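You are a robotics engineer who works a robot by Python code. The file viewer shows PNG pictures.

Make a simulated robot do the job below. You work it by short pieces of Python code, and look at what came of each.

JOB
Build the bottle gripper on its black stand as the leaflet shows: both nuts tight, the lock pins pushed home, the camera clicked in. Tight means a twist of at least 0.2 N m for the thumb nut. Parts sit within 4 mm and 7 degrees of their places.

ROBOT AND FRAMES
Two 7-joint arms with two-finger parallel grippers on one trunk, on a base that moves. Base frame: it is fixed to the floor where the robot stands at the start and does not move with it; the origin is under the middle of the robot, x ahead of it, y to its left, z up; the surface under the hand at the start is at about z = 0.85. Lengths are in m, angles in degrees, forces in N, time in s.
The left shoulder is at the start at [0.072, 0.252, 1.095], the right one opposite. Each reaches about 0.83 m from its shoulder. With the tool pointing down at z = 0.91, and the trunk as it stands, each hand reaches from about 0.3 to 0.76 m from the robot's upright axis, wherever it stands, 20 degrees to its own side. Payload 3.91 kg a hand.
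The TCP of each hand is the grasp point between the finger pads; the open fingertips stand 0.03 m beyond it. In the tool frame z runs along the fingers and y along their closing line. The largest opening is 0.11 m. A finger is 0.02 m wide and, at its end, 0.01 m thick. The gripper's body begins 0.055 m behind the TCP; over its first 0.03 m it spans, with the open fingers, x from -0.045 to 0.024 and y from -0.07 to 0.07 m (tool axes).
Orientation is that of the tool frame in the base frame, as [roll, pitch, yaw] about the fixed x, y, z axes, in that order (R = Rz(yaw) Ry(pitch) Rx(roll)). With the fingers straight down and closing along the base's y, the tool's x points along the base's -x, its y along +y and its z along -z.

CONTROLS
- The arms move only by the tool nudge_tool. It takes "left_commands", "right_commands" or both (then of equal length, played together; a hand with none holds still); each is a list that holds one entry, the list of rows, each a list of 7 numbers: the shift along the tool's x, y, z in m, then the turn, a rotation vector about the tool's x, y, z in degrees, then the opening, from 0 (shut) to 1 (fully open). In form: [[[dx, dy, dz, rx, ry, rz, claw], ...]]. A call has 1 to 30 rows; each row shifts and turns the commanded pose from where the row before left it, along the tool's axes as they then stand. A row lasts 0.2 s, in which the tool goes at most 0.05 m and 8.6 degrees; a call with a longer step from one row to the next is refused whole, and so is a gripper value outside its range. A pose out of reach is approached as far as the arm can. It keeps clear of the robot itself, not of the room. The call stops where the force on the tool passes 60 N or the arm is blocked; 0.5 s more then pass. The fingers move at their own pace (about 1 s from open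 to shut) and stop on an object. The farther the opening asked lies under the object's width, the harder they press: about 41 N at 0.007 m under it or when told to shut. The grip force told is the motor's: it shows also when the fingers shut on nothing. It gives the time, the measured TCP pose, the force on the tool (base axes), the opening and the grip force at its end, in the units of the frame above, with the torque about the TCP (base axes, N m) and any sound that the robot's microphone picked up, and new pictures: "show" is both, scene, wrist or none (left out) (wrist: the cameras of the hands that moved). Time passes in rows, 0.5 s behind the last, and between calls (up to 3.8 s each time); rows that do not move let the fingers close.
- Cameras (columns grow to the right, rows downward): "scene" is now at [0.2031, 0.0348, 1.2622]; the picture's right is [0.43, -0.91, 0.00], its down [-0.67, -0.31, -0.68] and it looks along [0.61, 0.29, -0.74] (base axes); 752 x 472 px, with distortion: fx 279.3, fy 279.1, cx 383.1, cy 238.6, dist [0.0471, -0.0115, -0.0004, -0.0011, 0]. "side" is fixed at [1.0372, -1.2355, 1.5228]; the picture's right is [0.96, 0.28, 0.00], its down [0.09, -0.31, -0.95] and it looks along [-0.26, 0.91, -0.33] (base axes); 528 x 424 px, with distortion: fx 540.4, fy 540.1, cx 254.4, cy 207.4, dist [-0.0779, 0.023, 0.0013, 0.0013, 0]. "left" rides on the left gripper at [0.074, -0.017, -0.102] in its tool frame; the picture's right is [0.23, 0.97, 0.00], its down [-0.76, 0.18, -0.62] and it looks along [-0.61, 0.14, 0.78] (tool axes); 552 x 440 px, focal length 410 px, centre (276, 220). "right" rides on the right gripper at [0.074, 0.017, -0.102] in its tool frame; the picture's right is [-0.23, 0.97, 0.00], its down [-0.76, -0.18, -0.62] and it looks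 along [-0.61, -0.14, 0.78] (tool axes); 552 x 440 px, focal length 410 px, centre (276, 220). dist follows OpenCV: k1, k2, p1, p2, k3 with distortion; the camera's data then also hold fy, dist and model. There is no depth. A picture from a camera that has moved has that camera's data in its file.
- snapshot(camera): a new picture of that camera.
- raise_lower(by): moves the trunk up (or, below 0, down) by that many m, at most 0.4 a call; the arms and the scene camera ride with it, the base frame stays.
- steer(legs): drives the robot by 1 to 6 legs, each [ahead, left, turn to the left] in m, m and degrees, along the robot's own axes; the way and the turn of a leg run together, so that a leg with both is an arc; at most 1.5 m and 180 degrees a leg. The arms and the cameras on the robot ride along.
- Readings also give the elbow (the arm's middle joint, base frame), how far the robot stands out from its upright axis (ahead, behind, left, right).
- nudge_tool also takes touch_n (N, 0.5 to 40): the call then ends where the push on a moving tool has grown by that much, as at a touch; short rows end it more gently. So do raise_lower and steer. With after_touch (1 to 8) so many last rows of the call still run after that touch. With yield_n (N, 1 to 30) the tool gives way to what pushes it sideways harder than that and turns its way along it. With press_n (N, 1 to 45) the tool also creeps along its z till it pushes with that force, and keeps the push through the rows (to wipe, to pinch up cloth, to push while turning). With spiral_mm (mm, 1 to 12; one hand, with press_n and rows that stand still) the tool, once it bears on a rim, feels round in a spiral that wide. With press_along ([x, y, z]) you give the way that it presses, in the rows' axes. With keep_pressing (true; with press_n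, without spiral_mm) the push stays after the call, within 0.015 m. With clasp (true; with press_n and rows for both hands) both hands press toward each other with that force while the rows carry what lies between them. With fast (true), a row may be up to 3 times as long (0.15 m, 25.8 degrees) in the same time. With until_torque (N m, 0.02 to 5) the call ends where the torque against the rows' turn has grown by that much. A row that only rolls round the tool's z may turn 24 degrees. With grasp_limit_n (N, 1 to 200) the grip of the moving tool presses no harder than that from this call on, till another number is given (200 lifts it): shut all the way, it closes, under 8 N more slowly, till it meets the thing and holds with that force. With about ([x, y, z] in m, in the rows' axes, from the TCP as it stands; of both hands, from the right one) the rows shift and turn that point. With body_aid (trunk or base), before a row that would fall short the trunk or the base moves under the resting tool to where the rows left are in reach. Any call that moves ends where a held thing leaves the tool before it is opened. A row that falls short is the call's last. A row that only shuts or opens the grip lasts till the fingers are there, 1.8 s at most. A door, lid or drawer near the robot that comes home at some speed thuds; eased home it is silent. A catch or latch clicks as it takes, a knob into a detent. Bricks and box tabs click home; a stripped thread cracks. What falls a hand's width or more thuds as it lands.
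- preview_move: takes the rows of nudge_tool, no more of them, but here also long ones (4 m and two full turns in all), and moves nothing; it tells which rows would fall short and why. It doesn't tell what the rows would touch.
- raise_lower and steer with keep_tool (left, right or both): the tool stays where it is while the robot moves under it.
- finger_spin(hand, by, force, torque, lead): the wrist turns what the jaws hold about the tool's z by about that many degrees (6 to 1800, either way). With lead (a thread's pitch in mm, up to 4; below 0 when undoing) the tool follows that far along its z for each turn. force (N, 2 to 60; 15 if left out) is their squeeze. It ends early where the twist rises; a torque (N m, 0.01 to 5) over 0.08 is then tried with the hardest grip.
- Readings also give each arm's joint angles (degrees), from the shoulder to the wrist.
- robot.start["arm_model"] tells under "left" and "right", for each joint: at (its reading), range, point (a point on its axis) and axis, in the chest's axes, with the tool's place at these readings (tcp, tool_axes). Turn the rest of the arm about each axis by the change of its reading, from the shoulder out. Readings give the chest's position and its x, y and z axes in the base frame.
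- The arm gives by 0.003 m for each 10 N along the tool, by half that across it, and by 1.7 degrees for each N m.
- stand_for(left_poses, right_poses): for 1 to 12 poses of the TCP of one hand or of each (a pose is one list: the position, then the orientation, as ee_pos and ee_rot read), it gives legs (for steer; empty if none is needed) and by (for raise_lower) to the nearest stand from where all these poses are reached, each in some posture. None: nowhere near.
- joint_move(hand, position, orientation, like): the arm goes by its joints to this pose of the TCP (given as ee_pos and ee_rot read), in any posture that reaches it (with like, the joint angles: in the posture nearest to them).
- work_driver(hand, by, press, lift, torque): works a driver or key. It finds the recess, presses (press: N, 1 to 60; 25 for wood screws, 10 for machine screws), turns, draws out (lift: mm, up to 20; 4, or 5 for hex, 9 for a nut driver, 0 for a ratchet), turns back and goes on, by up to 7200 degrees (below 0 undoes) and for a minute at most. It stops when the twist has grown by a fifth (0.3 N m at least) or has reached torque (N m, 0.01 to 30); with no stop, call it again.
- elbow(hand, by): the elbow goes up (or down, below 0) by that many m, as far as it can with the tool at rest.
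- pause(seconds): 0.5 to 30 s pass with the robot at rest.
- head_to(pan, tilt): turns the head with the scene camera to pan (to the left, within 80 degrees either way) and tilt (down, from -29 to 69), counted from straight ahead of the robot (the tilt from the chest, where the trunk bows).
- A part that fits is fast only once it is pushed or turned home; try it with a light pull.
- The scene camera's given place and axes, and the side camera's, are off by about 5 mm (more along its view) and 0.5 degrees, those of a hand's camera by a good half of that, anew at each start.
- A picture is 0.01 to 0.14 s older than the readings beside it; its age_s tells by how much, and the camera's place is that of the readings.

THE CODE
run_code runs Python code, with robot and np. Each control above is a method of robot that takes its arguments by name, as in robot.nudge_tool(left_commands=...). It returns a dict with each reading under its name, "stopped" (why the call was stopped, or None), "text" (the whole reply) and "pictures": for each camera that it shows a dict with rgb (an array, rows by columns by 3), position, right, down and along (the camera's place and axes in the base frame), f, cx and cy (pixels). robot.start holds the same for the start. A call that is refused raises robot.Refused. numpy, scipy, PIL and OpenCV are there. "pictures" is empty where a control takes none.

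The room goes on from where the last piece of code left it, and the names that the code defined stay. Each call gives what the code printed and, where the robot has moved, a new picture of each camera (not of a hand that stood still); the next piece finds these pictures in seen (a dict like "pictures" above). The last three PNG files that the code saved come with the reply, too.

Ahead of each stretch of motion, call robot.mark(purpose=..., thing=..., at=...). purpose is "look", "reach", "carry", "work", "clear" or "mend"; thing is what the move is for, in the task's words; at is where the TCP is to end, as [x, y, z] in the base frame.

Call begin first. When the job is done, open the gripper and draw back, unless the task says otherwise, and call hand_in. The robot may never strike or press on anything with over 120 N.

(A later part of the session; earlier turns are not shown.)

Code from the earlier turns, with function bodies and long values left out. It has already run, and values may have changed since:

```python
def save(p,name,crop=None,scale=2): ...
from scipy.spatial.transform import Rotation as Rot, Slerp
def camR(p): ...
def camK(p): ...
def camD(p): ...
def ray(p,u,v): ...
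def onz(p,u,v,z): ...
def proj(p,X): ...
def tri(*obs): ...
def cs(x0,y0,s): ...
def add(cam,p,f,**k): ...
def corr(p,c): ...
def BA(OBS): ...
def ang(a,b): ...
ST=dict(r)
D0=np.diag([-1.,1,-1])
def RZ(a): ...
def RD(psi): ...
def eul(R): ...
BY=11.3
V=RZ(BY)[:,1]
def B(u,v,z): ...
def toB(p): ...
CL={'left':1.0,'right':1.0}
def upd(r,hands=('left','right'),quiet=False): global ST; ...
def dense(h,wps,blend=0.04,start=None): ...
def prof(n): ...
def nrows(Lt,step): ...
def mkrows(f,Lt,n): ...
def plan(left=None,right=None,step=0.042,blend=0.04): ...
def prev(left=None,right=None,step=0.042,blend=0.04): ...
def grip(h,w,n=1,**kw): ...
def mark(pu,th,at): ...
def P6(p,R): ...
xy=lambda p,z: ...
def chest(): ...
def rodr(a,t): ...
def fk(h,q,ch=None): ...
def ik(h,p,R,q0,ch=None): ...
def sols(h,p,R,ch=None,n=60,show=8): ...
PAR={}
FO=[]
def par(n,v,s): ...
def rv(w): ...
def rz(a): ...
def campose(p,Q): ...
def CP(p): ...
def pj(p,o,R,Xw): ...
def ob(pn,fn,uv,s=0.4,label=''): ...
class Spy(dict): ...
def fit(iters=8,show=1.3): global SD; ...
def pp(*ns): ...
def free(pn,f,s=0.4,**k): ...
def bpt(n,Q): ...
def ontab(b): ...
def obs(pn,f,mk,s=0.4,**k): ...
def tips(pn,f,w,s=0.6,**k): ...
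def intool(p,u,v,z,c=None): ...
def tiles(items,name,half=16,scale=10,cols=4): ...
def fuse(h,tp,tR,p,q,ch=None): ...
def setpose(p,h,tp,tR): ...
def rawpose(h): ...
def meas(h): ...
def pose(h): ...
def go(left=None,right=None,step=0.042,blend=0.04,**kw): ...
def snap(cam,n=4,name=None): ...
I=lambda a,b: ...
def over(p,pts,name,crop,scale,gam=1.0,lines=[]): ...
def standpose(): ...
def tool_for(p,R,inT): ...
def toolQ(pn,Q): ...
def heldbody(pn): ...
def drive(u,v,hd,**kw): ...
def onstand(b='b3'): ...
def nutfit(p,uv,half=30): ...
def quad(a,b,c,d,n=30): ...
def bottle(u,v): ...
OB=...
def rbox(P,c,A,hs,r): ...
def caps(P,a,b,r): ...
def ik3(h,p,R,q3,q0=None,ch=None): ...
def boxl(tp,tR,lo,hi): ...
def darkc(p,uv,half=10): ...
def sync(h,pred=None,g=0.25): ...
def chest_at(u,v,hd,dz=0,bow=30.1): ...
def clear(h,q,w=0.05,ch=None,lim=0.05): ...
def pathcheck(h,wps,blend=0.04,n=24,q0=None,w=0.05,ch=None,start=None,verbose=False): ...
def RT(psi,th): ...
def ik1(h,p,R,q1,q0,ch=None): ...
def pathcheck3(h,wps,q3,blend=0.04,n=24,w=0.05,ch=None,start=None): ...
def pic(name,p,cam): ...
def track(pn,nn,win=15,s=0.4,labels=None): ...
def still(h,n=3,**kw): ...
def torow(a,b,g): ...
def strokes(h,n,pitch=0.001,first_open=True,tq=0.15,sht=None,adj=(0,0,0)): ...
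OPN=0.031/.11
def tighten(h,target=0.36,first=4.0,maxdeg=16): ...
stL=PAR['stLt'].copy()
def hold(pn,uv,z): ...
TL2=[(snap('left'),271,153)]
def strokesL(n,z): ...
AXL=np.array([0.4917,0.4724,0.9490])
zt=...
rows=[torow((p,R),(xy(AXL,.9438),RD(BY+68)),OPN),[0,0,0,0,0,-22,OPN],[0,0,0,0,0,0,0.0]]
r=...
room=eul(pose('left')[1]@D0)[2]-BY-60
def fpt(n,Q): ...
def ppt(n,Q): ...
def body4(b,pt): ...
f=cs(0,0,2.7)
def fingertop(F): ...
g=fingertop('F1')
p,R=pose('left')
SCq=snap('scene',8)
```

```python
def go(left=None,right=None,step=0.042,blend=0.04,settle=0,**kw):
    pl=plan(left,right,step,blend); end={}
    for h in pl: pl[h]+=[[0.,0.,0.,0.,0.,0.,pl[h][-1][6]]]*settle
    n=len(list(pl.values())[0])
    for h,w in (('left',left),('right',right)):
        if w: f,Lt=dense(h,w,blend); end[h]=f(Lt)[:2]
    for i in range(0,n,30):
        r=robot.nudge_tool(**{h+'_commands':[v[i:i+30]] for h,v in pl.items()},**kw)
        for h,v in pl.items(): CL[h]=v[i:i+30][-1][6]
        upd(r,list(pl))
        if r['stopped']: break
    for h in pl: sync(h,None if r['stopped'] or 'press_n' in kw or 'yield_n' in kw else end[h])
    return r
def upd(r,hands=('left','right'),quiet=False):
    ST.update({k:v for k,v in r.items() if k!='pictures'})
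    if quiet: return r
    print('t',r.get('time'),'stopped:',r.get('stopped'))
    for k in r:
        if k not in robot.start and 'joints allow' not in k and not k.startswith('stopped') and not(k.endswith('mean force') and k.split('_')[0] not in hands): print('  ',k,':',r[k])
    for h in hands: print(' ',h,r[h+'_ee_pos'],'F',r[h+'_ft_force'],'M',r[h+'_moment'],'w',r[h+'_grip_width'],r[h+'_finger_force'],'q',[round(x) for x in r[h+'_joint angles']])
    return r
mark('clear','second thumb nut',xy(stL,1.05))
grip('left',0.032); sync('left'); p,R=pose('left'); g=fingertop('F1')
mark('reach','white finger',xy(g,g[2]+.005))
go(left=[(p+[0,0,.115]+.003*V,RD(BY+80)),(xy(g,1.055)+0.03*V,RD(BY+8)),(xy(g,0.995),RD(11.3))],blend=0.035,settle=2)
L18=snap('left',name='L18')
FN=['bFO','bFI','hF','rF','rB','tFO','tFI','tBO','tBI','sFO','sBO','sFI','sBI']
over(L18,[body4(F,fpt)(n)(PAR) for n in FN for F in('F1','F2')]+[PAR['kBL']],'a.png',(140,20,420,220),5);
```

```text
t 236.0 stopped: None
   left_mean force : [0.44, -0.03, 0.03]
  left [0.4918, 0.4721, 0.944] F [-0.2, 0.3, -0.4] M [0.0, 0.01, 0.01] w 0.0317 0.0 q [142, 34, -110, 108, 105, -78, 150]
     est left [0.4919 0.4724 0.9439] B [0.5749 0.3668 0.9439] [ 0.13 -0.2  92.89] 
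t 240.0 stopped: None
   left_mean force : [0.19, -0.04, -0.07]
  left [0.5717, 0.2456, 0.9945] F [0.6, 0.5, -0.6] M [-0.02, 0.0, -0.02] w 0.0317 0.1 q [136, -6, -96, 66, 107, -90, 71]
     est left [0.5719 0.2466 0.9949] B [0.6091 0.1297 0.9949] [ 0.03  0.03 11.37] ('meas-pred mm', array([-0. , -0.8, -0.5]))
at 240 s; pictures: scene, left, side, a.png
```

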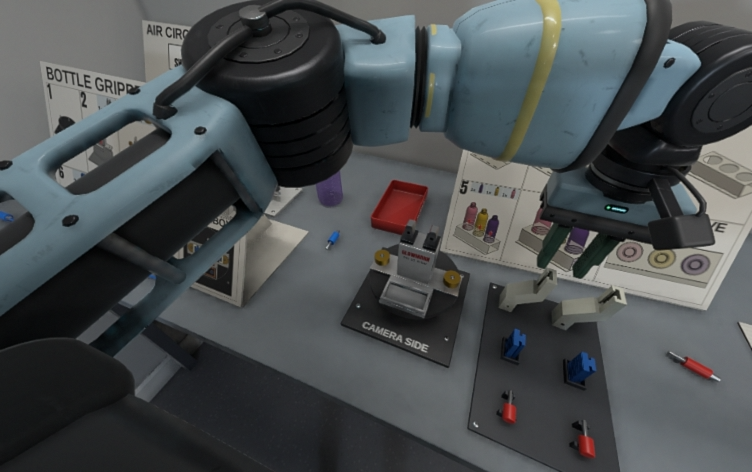

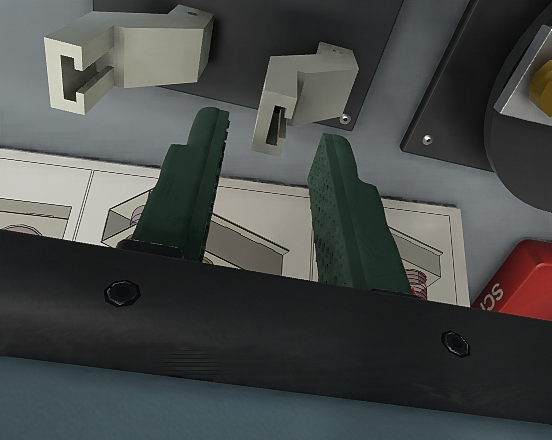

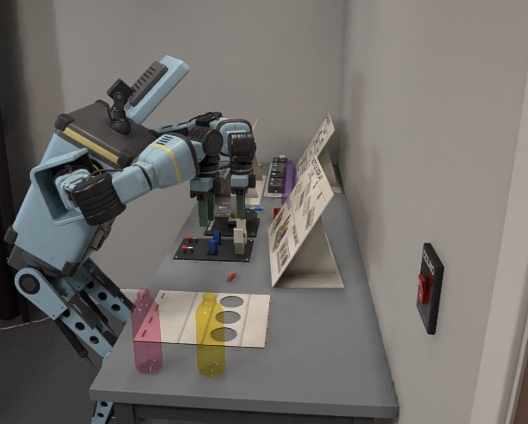

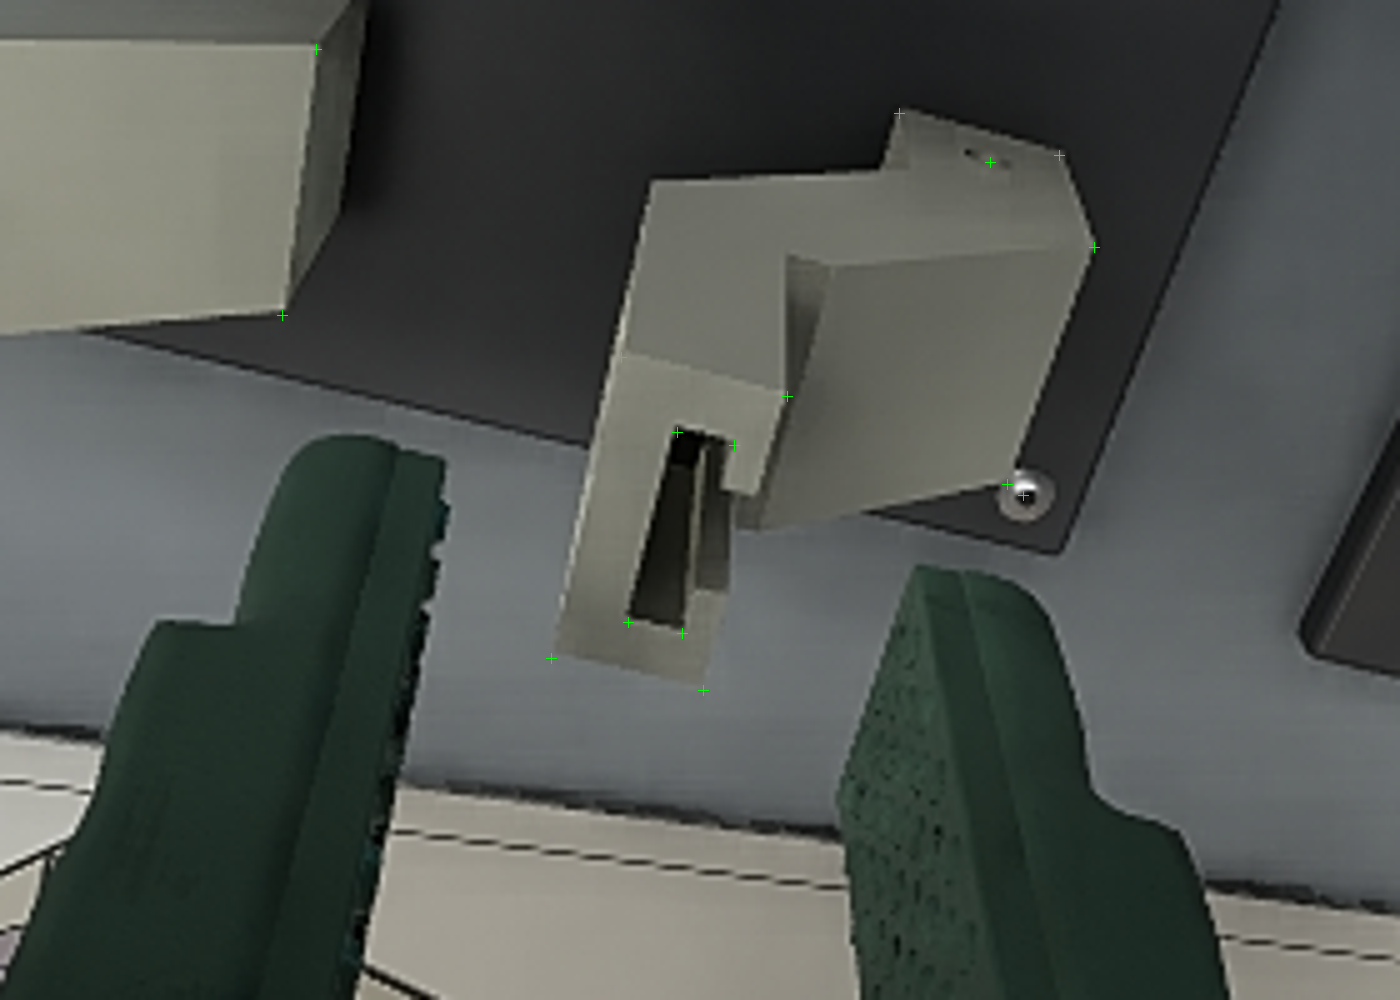

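```python
f=cs(140,20,5)
obs('L18',f,body4('F1',fpt),bFO=(901,108),bFI=(1061,151),hF=(990,158),rF=(1096,243),rB=(1008,481),tFO=(622,351),tFI=(786,392),tBO=(551,654),tBI=(703,686),sFO=(674,425),sBO=(628,616),sFI=(735,440),sBI=(682,629))
obs('L18',f,body4('F2',fpt),rF=(318,44),rB=(284,311)); free('L18',f,.4,kBL=(1026,495))
fit(4); pp('NL18','F1','FM')
g=fingertop('F1'); tp,tR=toolQ('L18',PAR); p,R=pose('left'); d=g+[0,0,.006]-tp; print(d)
Rg=rz(PAR['F1'][3])@D0@tR.T@R
go(left=[(p+d,Rg,0.024)],step=0.015)
L19=snap('left',name='L19')
grip('left',0.0,grasp_limit_n=200); sync('left',pose('left'))
L20=snap('left',name='L20')
over(L19,[body4('F1',fpt)(n)(PAR) for n in FN]+[PAR['kBL']],'a.png',(170,40,430,290),4.5);over(L20,[body4('F1',fpt)(n)(PAR) for n in FN]+[PAR['kBL']],'b.png',(170,40,430,290),4.5);
```

```text
rms 0.82 bad: [('S0', 'tR', [-0.1, -1.6]), ('L5', 'jRFR', [-1.0, -1.0]), ('SC4', 'fFR', [-0.9, -0.4]), ('L9', 'stLt', [-1.1, -0.8]), ('R10', 'tRBL', [0.8, -1.2])]
  NL18 [ 0.0003  0.0001  0.0001 -0.0007 -0.0003  0.    ] +- [0.0003 0.0002 0.0004 0.0011 0.0011 0.0012]
  F1 [ 0.5654  0.2786  0.8588 11.3228] +- [0.0004 0.0002 0.001  0.1741]
  FM [ 0.013   0.0094  0.0103  0.0083  0.0315 -0.0389 -0.0262  0.0896 -0.0337 -0.0291  0.0083] +- [0.0001 0.0001 0.0004 0.0001 0.0003 0.0002 0.0001 0.0004 0.0002 0.0002 0.0001]
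[-0.0003  0.0006 -0.0402]
t 241.2 stopped: None
  left [0.5715, 0.247, 0.9535] F [-0.4, 0.7, 0.1] M [-0.01, 0.0, 0.02] w 0.0236 0.1 q [133, -5, -98, 68, 105, -86, 72]
     est left [0.5716 0.2471 0.9545] B [0.6089 0.1303 0.9545] [-0.08 -0.07 11.11] ('meas-pred mm', array([ 0.2, -0.1, -0.9]))
t 241.8 stopped: None
   left_mean force : [-0.69, 1.41, 0.46]
  left [0.5709, 0.2477, 0.9539] F [-1.8, 3.1, 1.0] M [0.27, 0.14, 0.08] w 0.0116 40.3 q [133, -5, -99, 68, 105, -86, 72]
     est left [0.5715 0.2474 0.9545] B [0.609  0.1306 0.9545] [ 0.03 -0.04 11.11] ('meas-pred mm', array([-0.1,  1.3,  0.3]))
at 242 s; pictures: scene, left, side, a.png, b.png
```

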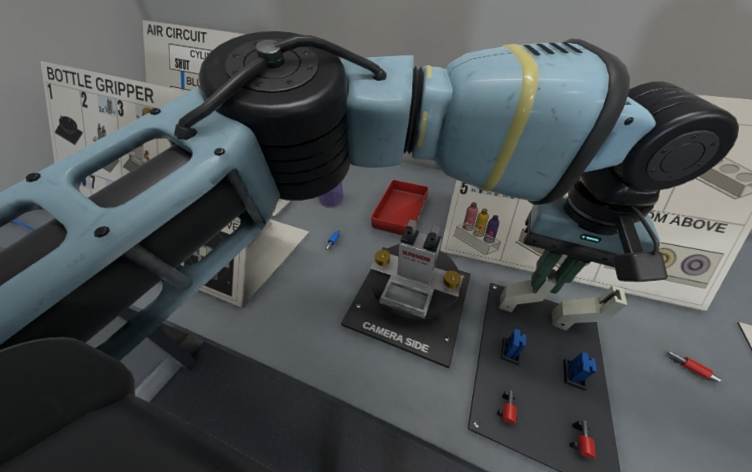

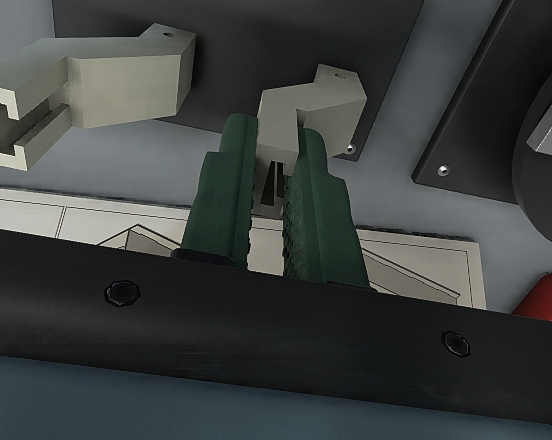

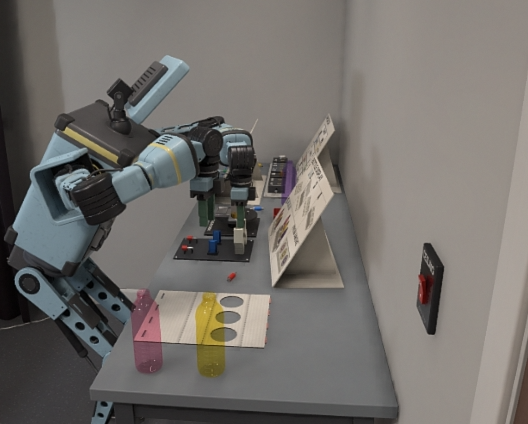

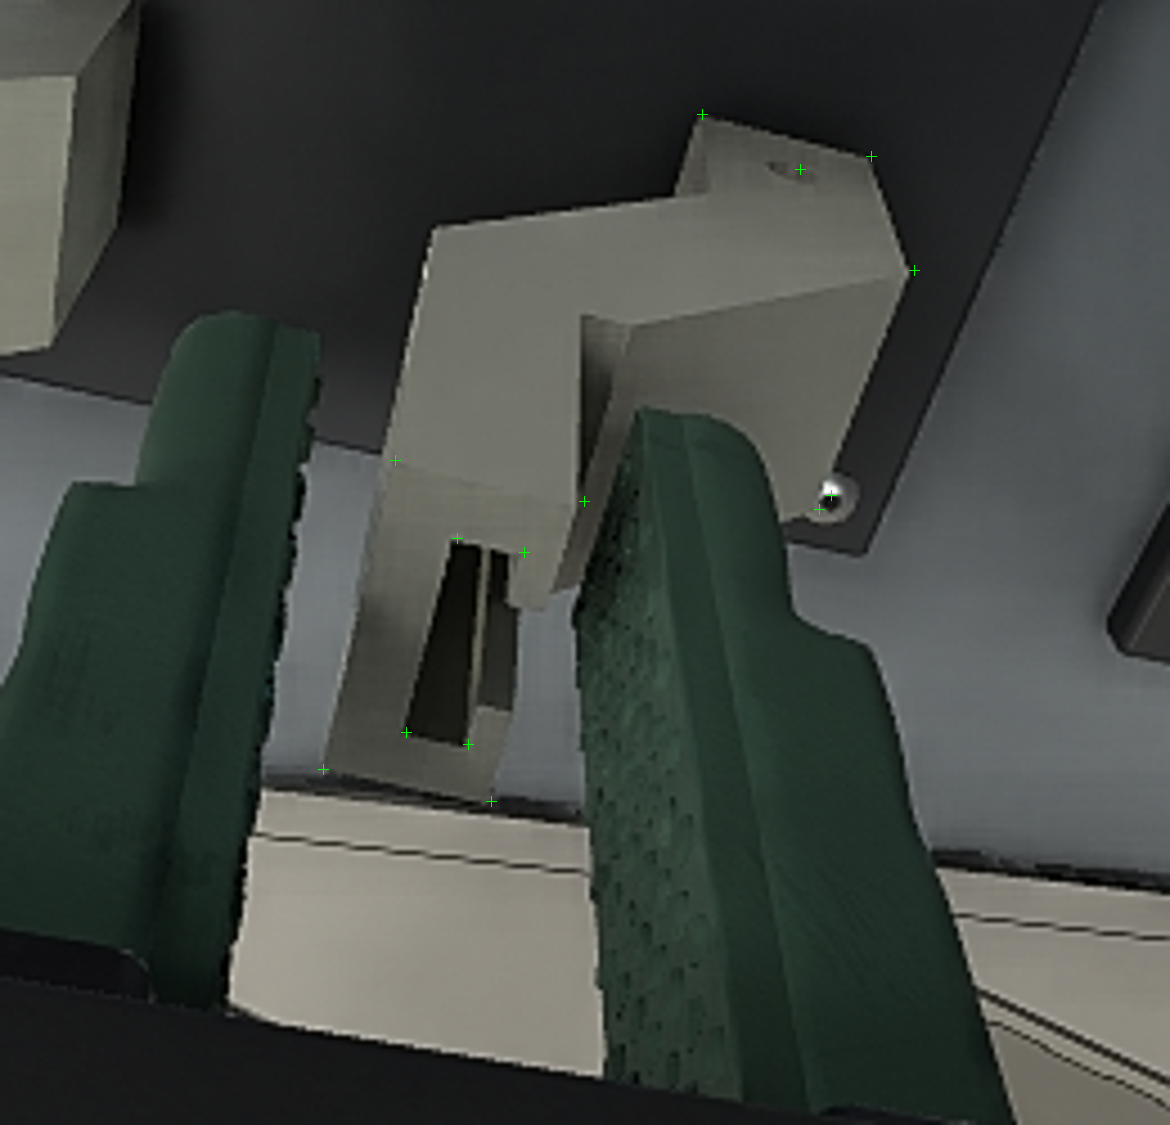

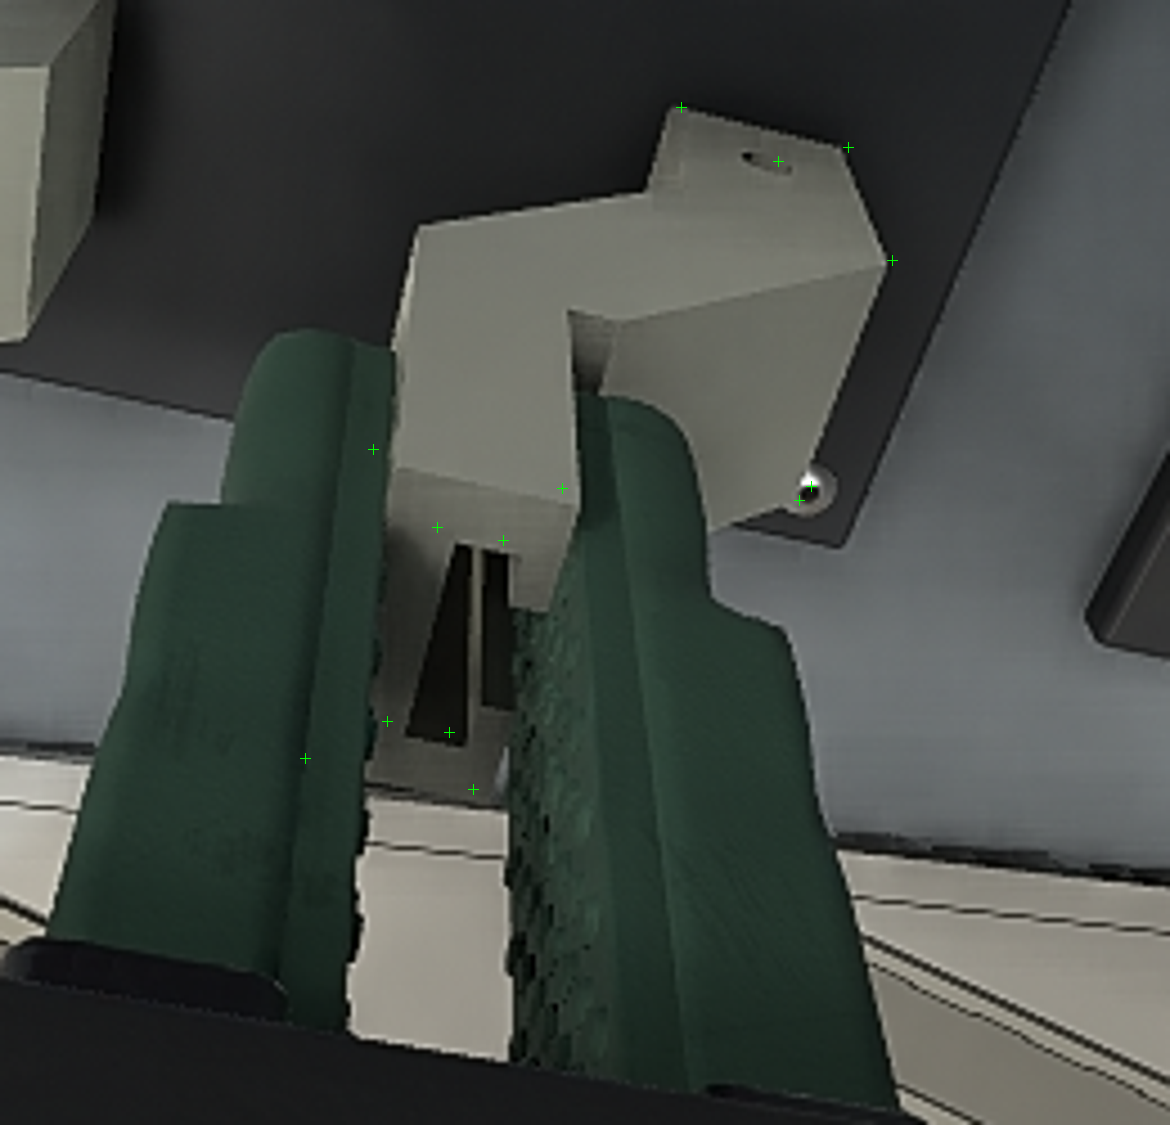

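```python
par('lean',0.8,1.0)
def rx(a): return rodr(np.array([1.,0,0]),np.radians(a))
def kitF(b): return lambda n:(lambda Q:Q[b][:3]+rz(Q[b][3])@rx(Q['lean'][0])@fpt(n,Q))
new=[]
for o in FO:
    Q=Spy(PAR); Q.used=set(); o[1](Q)
    new.append((o[0],kitF('F1' if 'F1' in Q.used else 'F2')(o[4]),*o[2:]) if o[0] and 'FM' in Q.used else o)
FO[:]=new
f=cs(170,40,4.5)
obs('L19',f,kitF('F1'),bFO=(699,118),bFI=(868,158),hF=(794,173),rF=(909,273),tFO=(388,466),tFI=(576,506),tBO=(323,771),tBI=(489,802),sFO=(452,540),sBO=(406,734),sBI=(466,745)); free('L19',f,.4,kBL=(831,499))
def inhand(pn,key,pt):
    def mk(n):
        def f_(Q):
            tp,tR=toolQ(pn,Q); h=Q[key]; return tp+tR@(h[:3]+rv(h[3:])@D0@pt(n,Q))
        return f_
    return mk
par('H1',[0,.0312,.0955,0,0,0],np.array([.002,.002,.002,.003,.006,.003]))
ob(None,lambda Q:(Q['H1'][:3]+rv(Q['H1'][3:])@D0@[0,(Q['FM'][5]+Q['FM'][6])/2,.078])[1],[0],.00015,'H1c')
ob(None,lambda Q:toolQ('L20',Q)[0][2]-Q['H1'][2]-Q['F1'][2],[0],.0003,'H1z')
obs('L20',f,kitF('F2'),rF=(49,66),rB=(26,339)); free('L20',f,.4,kBL=(808,491))
def seat(side):
    b=PAR['b4']; s=1 if side=='L' else -1
    return b[:3]+rz(b[3])@[0,s*PAR['BM'][5],PAR['BM'][12]],rz(b[3]+(180 if s>0 else 0))
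def inT(key): h=PAR[key]; return h[:3].copy(),rv(h[3:])@D0
tgt,Rt=tool_for(*seat('L'),inT('H1')); print(toB(tgt))
p,R=pose('left')
w=[(p+[0,0,.045]+.0005*V,R),(p+[0,0,.14]+.02*V,RD(BY-30)),(B(.585,.25,1.135),RD(BY-105)),(tgt+[0,0,.042],Rt)]
rr=prev(left=w+[(tgt,Rt)]); pathcheck3('left',w+[(tgt,Rt)],-95)
assert 'every row' in rr['text']
mark('carry','white finger',tgt)
go(left=w,blend=0.02,step=0.047,settle=0)
L21=snap('left',name='L21'); SC10=snap('scene',name='SC10'); S10=snap('side',name='S10')
pts=[inhand('L21','H1',fpt)(n)(PAR) for n in FN]+[onstand('b4')(n)(PAR) for n in('fBL','fBR','jLBR','jLBL','jRBR','jRBL','tLBR','tLBL','tRBR','tRBL','tRFR','tRFL')]
over(L21,pts,'a.png',(200,0,460,230),5,.8); over(SC10,pts,'b.png',(370,120,480,260),8,.8);
```

```text
[0.5746 0.3568 1.08  ]
preview 30 every row is in reach
clearance -95 {} end q [ 147.   33.  -95.   99.  114.  -96. -113.]
t 247.4 stopped: None
  left [0.4937, 0.4629, 1.1215] F [0.6, 0.1, -1.2] M [-0.02, 0.01, -0.01] w 0.0115 41.0 q [144, 31, -84, 94, 113, -106, -112]
     est left [0.4934 0.4626 1.1221] B [0.5745 0.3569 1.1221] [   0.09   -0.03 -168.28] ('meas-pred mm', array([-0.3,  0.4,  0.1]))
at 247 s; pictures: scene, left, side, a.png, b.png
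```

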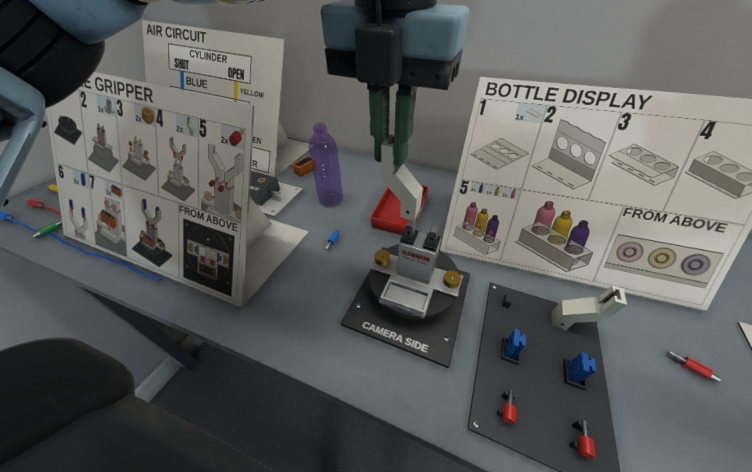

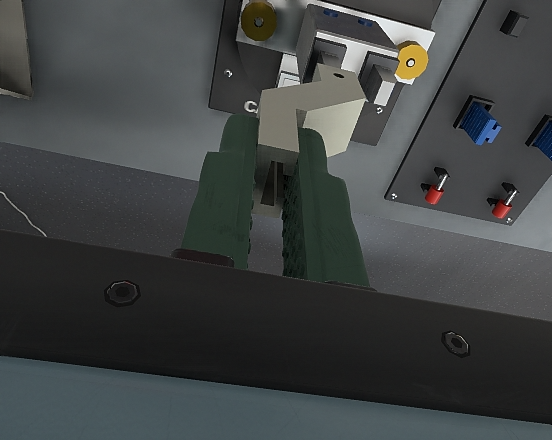

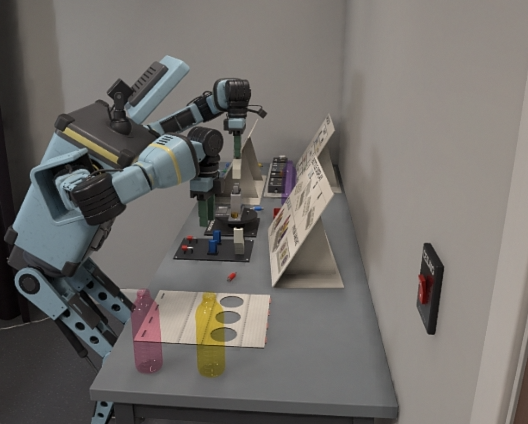

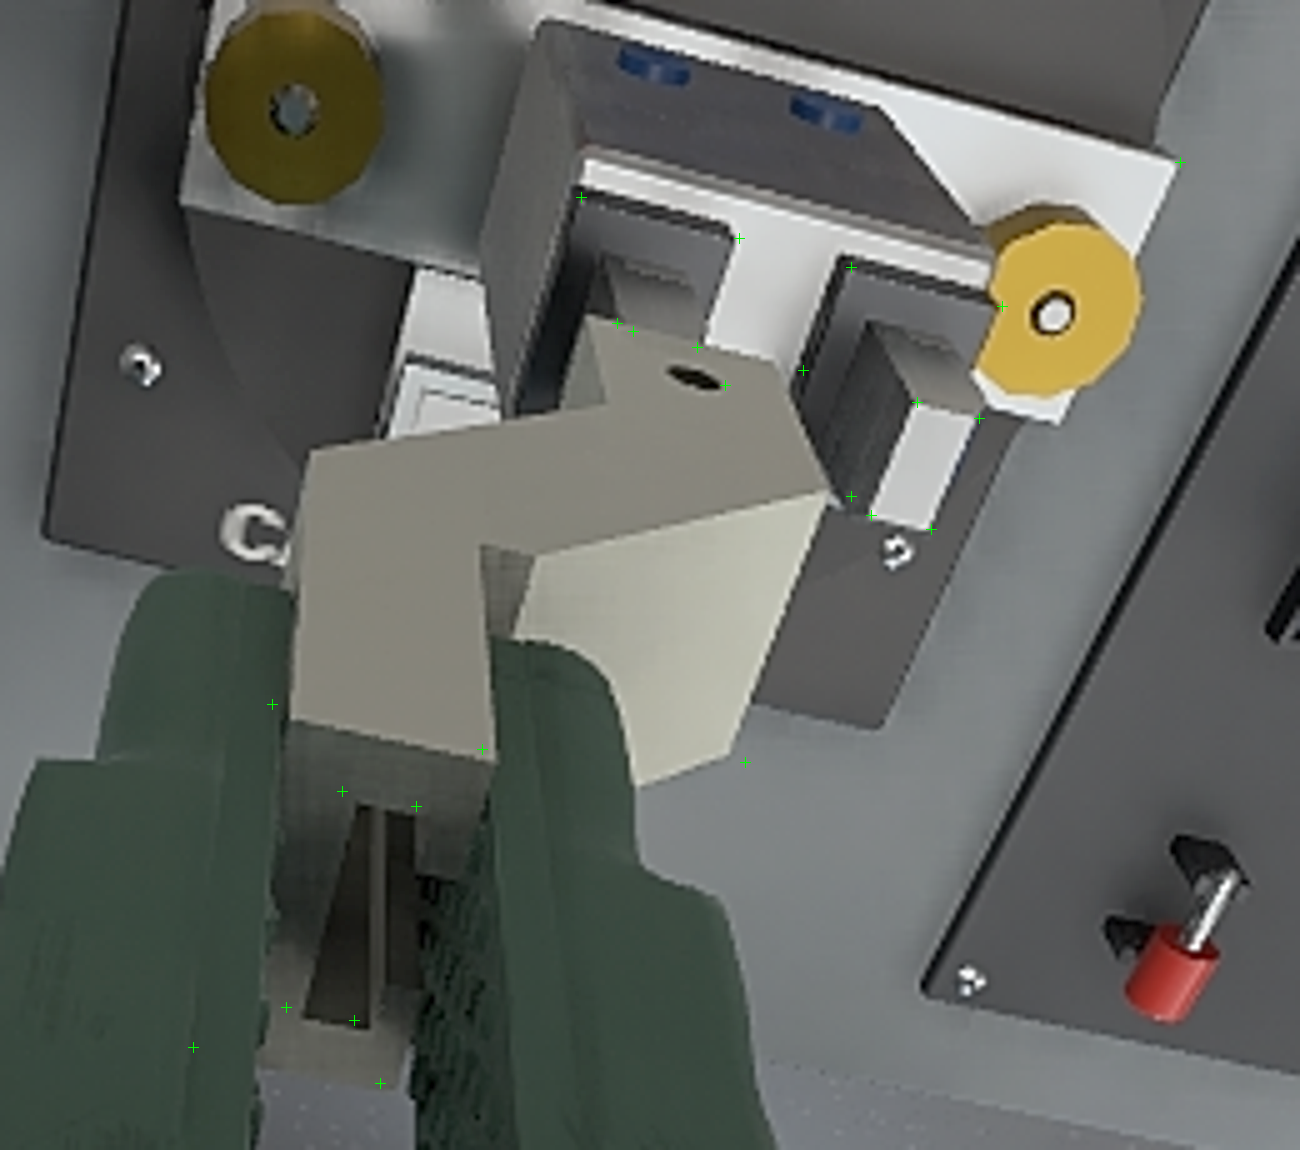

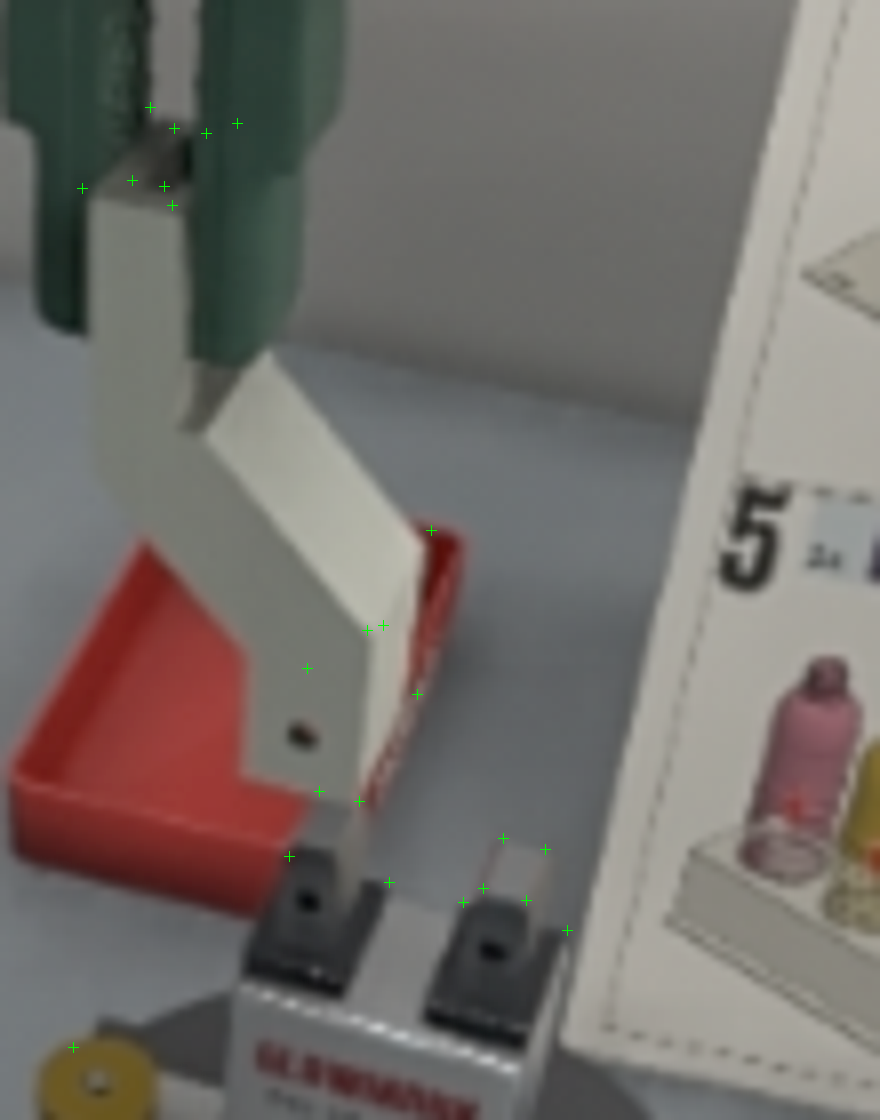

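```python
f=cs(200,0,5)
obs('L21',f,inhand('L21','H1',fpt),bFO=(586,316),bFI=(774,360),hF=(694,377),rF=(828,490),rB=(730,755),tFO=(292,717),tFI=(495,760),sFO=(357,805),sBO=(304,1016),sBI=(372,1029),tBI=(395,1092))
obs('L21',f,onstand('b4'),fBR=(1177,162),fFR=(1057,424),fFL=(181,203),jLBL=(577,196),jLBR=(735,237),jRBL=(848,265),jRBR=(999,304),tRBL=(914,402),tRBR=(977,417),tRFL=(868,516),tRFR=(929,529))
free('L21',f,.4,stLt=(294,113),stRt=(1054,316),sFL=(140,366),sFR=(897,552))
f=cs(370,120,8)
obs('SC10',f,inhand('L21','H1',fpt),.35,hB=(302,736),bBO=(242,774),bBI=(358,803),rB=(371,640),rF=(424,543),tBO=(90,197))
obs('SC10',f,onstand('b4'),.35,oL=(308,900),oR=(492,949))
fit(6); pp('NL21','H1','FM','lean','b4')
def delta(pn,key,target):
    tp,tR=toolQ(pn,PAR); tg,Rg=tool_for(*target,inT(key)); print('delta mm',((tg-tp)*1000).round(1),'rot',np.degrees(Rot.from_matrix(Rg@tR.T).as_rotvec()).round(2)); return tg-tp,Rg@tR.T
d,dR=delta('L21','H1',seat('L')); p,R=pose('left')
go(left=[(p+d+[0,0,.025],dR@R)],step=0.008,settle=1)
L22=snap('left',name='L22'); track('L21','L22',labels=('fBR','fFL','jRBL','tRBL','tRFR','stLt','stRt','sFL')); fit(4); d,dR=delta('L22','H1',seat('L'))
over(L22,[inhand('L22','H1',fpt)(n)(PAR) for n in FN]+[onstand('b4')(n)(PAR) for n in('fBL','fBR','jLBR','jLBL','jRBR','jRBL','tLBR','tLBL','tRBR','tRBL','tRFR','tRFL')],'a.png',(280,10,440,140),8,.8);
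```

```text
rms 0.79 bad: [('S0', 'tR', [-0.1, -1.7]), ('L4', 'jRFR', [-0.9, -1.0]), ('L5', 'jRFR', [-1.1, -1.1]), ('SC4', 'fFR', [-0.9, -0.4]), ('R10', 'tRBL', [0.8, -1.2])]
  NL21 [-0.     -0.0002 -0.0001  0.0002 -0.0014  0.0001] +- [0.0003 0.0003 0.0003 0.001  0.001  0.0011]
  H1 [-0.0005  0.0287  0.0972  0.0013  0.0024 -0.0028] +- [0.0002 0.0001 0.0007 0.0027 0.0019 0.0023]
  FM [ 0.013   0.0094  0.0107  0.0095  0.0316 -0.0353 -0.0226  0.0912 -0.03   -0.0254  0.0083] +- [0.     0.0001 0.0003 0.0001 0.0002 0.0003 0.0003 0.0003 0.0003 0.0003 0.0001]
  lean [2.5122] +- [0.1751]
  b4 [ 0.5032  0.4164  0.9008 11.7291] +- [0.0002 0.0002 0.0008 0.1063]
delta mm [  1.7  -2.2 -40.1] rot [ 0.25  0.16 -0.27]
t 248.3 stopped: None
  left [0.4954, 0.459, 1.1063] F [0.0, -0.1, -0.9] M [0.02, -0.01, 0.01] w 0.0115 41.3 q [142, 31, -84, 95, 111, -105, -112]
     est left [0.495  0.4602 1.1069] B [0.5756 0.3543 1.1069] [  -0.13   -0.14 -168.56] ('meas-pred mm', array([-0.3, -0.9,  0.1]))
rms 0.78 bad: [('S0', 'tR', [-0.1, -1.7]), ('L4', 'jRFR', [-0.9, -1.0]), ('L5', 'jRFR', [-1.1, -1.1]), ('SC4', 'fFR', [-0.9, -0.4]), ('R10', 'tRBL', [0.7, -1.2])]
delta mm [  0.1   0.4 -25.1] rot [-0.05  0.01  0.16]
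at 248 s; pictures: scene, left, side, a.png
```

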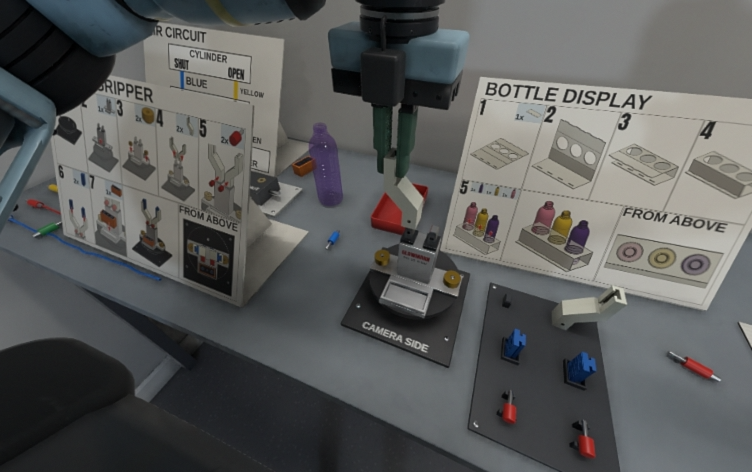

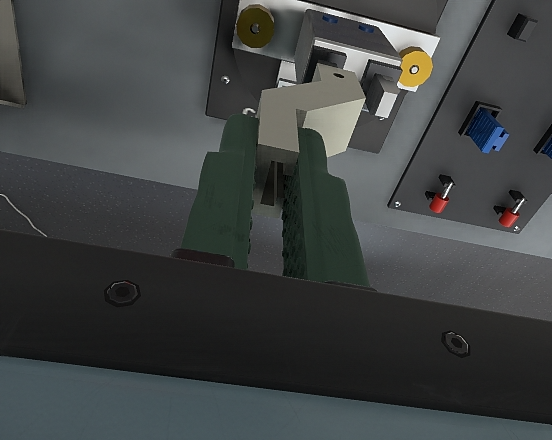

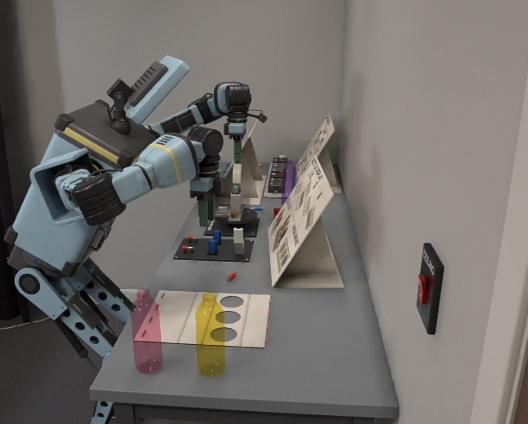

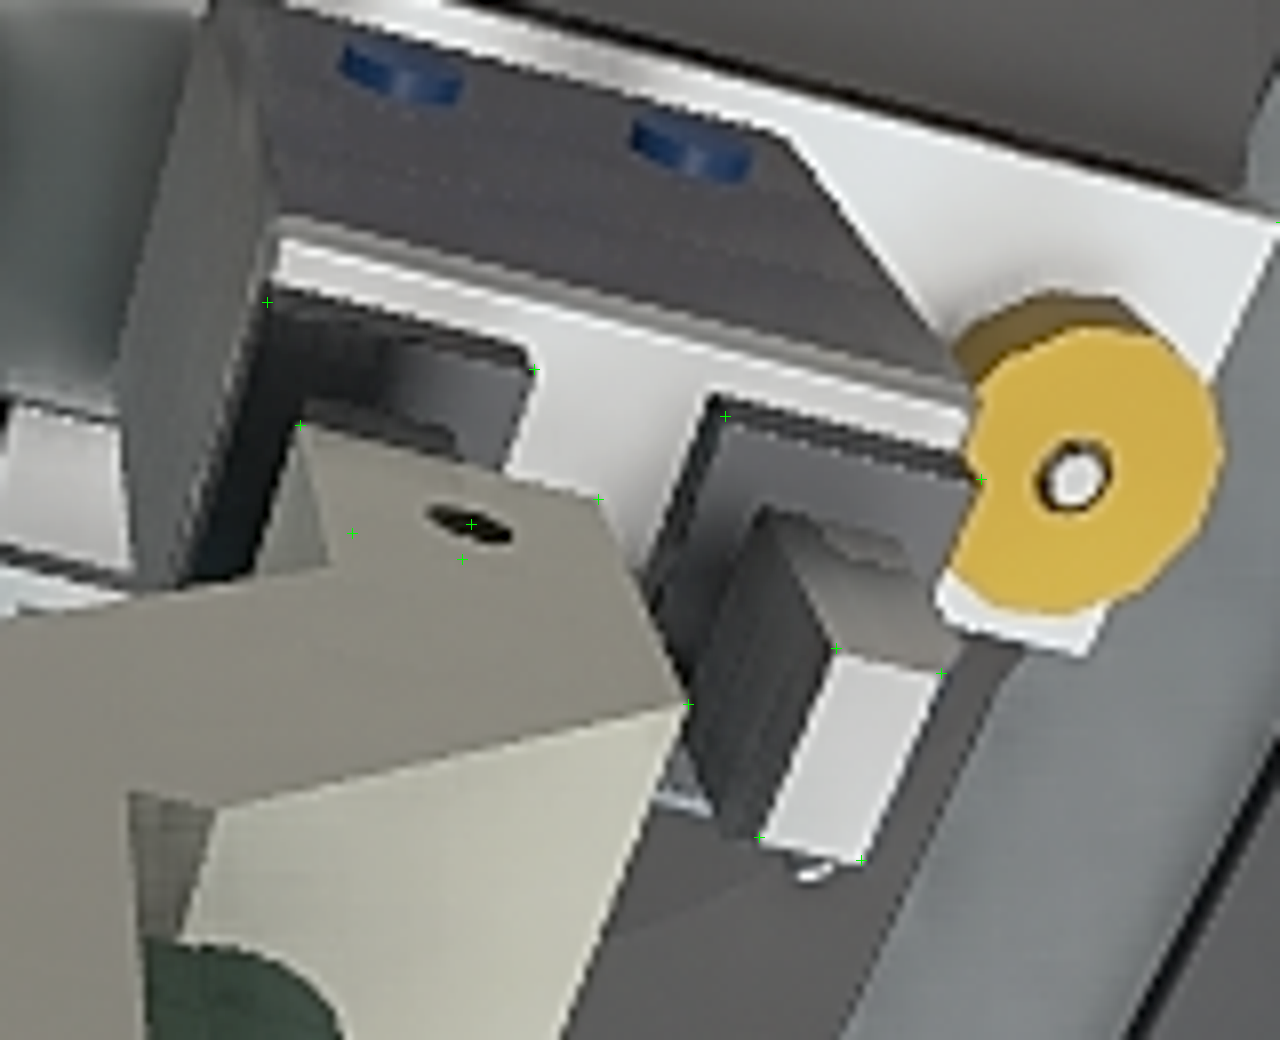

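```python
p,R=pose('left')
r=go(left=[(p+[d[0],d[1],-.004],R),(p+d+[0,0,-.002],R)],step=0.004,blend=.002,touch_n=8)
L23=snap('left',name='L23'); SC11=snap('scene',name='SC11'); d,dR=delta('L23','H1',seat('L'))
save(L23,'a.png',(230,10,440,220),5); save(SC11,'b.png',(370,150,480,290),8)
```

```text
t 250.5 stopped: None
  left [0.4953, 0.4609, 1.0818] F [0.6, 0.8, 7.4] M [-0.14, -0.02, 0.0] w 0.0115 40.9 q [141, 32, -86, 98, 110, -102, -111]
     est left [0.4951 0.4606 1.0801] B [0.5758 0.3547 1.0801] [  -0.1    -0.12 -168.55] ('meas-pred mm', array([-0. ,  0.3,  2.2]))
delta mm [-0.2 -0.5 -0.2] rot [0.13 0.17 0.09]
at 251 s; pictures: scene, left, side, a.png, b.png
```

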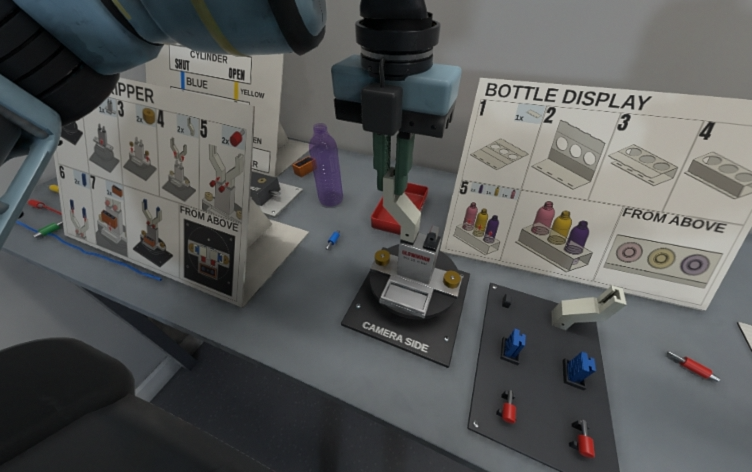

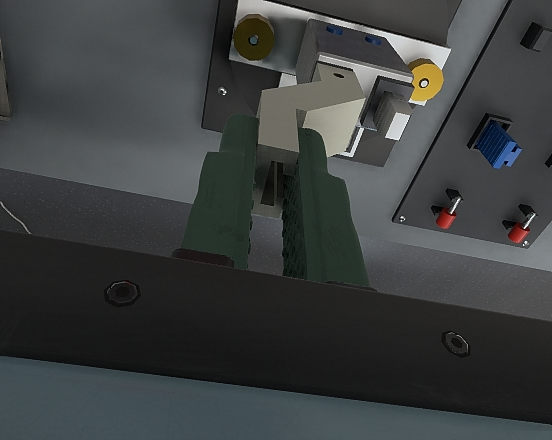

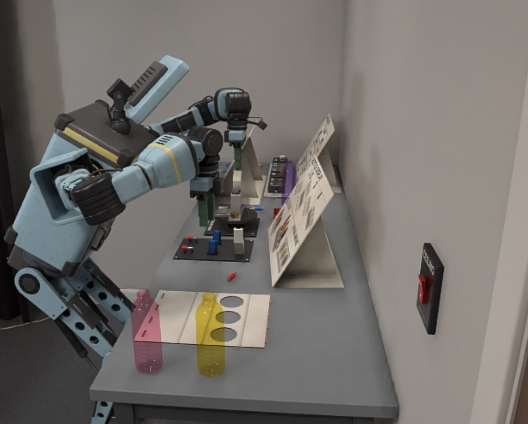

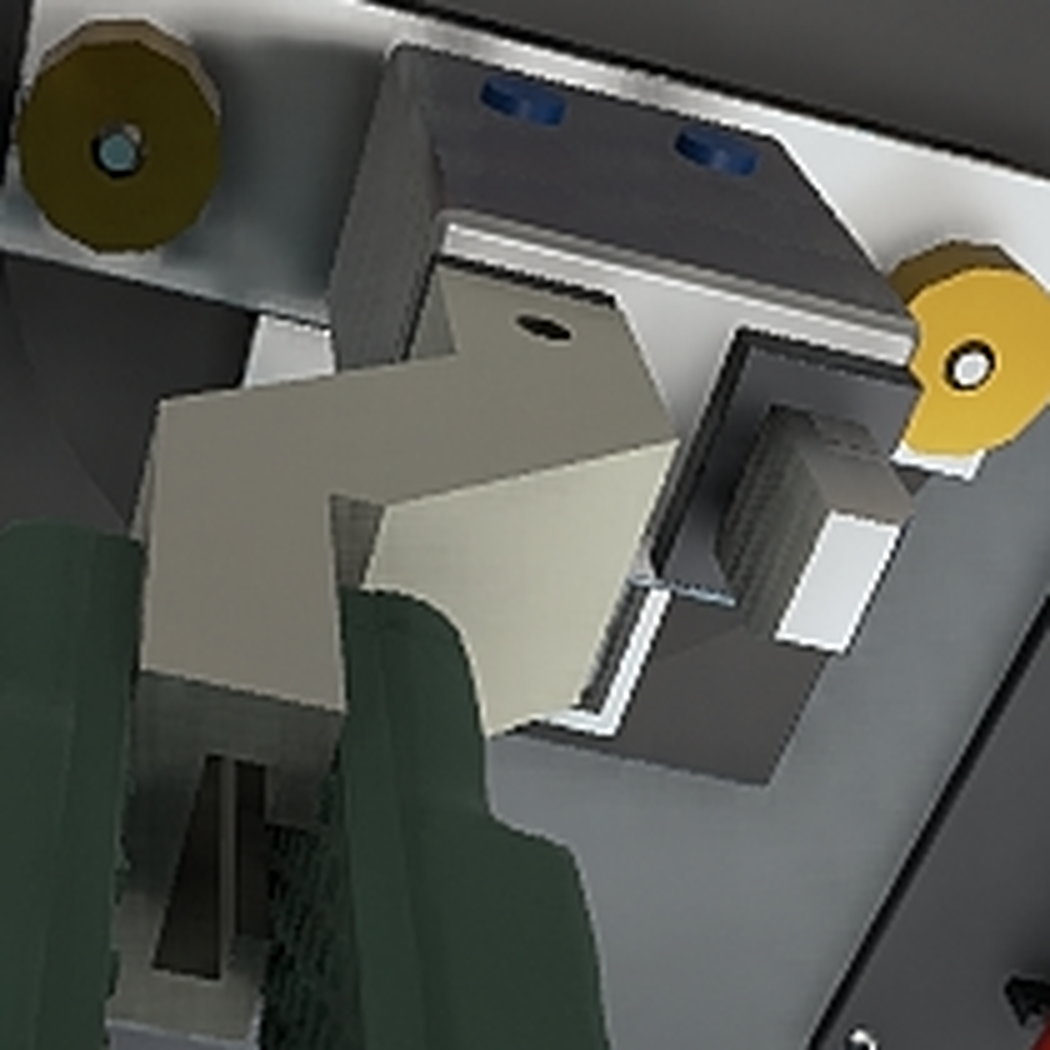

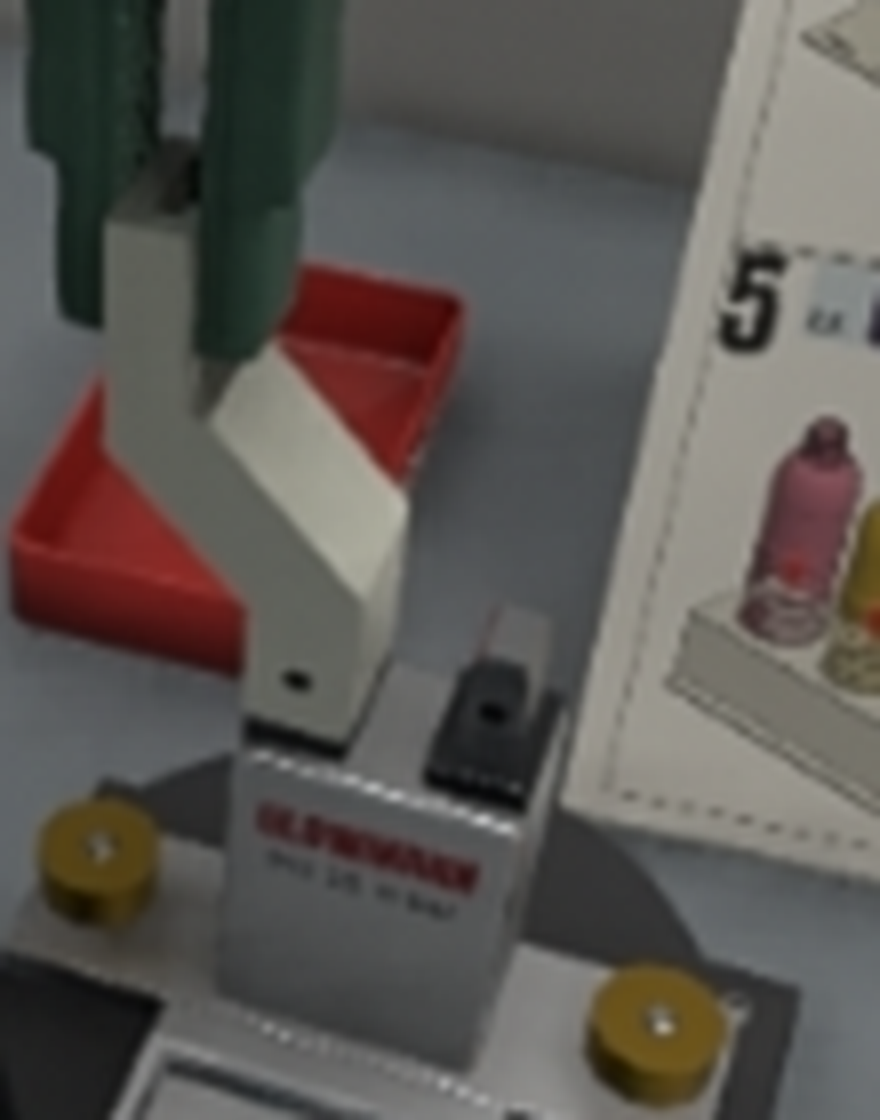

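```python
FM=PAR['FM']; PM=PAR['PM']
def fingercloud(pos,Rf):
    prof_=[(y,z) for y0,y1,z in [(-.0094,.0094,0),(-.0094,.0094,.012),(-.0094,.0094,.024),(-.017,.0095,.032),(-.026,0,.042),(-.0353,-.01,.052),(-.0353,-.0226,.065),(-.0353,-.0226,.078),(-.0353,-.0226,.0912)] for y in(y0,(y0+y1)/2,y1)]
    return np.array([pos+Rf@[x,y,z] for y,z in prof_ for x in(-.013,0,.013)])
OB['fingL']=fingercloud(*seat('L')); OB['fingR']=fingercloud(*seat('R'))
for q3 in(-90,-100,-115,-130):
    q=ik3('left',xy(PAR['P1'],.92),RD(BY-180),q3); print(q3,q.round(0),clear('left',q))
kf=lambda F,x,y,z:PAR[F][:3]+rz(PAR[F][3])@rx(PAR['lean'][0])@[x,y,z]
over(L18,[kf('F2',.004,FM[6],FM[7]-d_) for d_ in(0,.02,.025,.03,.035)],'a.png',(35,0,225,125),7)
over(L23,[PAR['P1'][:3]+rz(PAR['P1'][3])@[PM[0],PM[3],-d_] for d_ in(0,.03,.035,.04,.045)],'b.png',(455,100,535,180),12,.7)
over(SCq,[PAR[P][:3]+rz(PAR[P][3])@[-PM[0],PM[3],-d_] for d_ in(0,.03,.035,.04,.045) for P in('P1','P2')],'c.png',(490,315,610,400),11,.7);
```

```text
-90 [123.   2. -90.  91.  93. -90. -91.] [('asm', 'bulge', 0.05), ('fingL', 'fore', 0.01), ('fingR', 'bulge', -0.016)]
-100 [ 132.    1. -100.   91.  102.  -80.  -92.] [('fingL', 'fore', 0.036), ('fingR', 'bulge', 0.001)]
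-115 [ 146.   -3. -115.   91.  118.  -66.  -97.] [('fingR', 'bulge', 0.026)]
-130 [ 159.  -11. -130.   91.  139.  -52. -110.] [('fingR', 'bulge', 0.048)]
at 251 s; pictures: a.png, b.png, c.png
```

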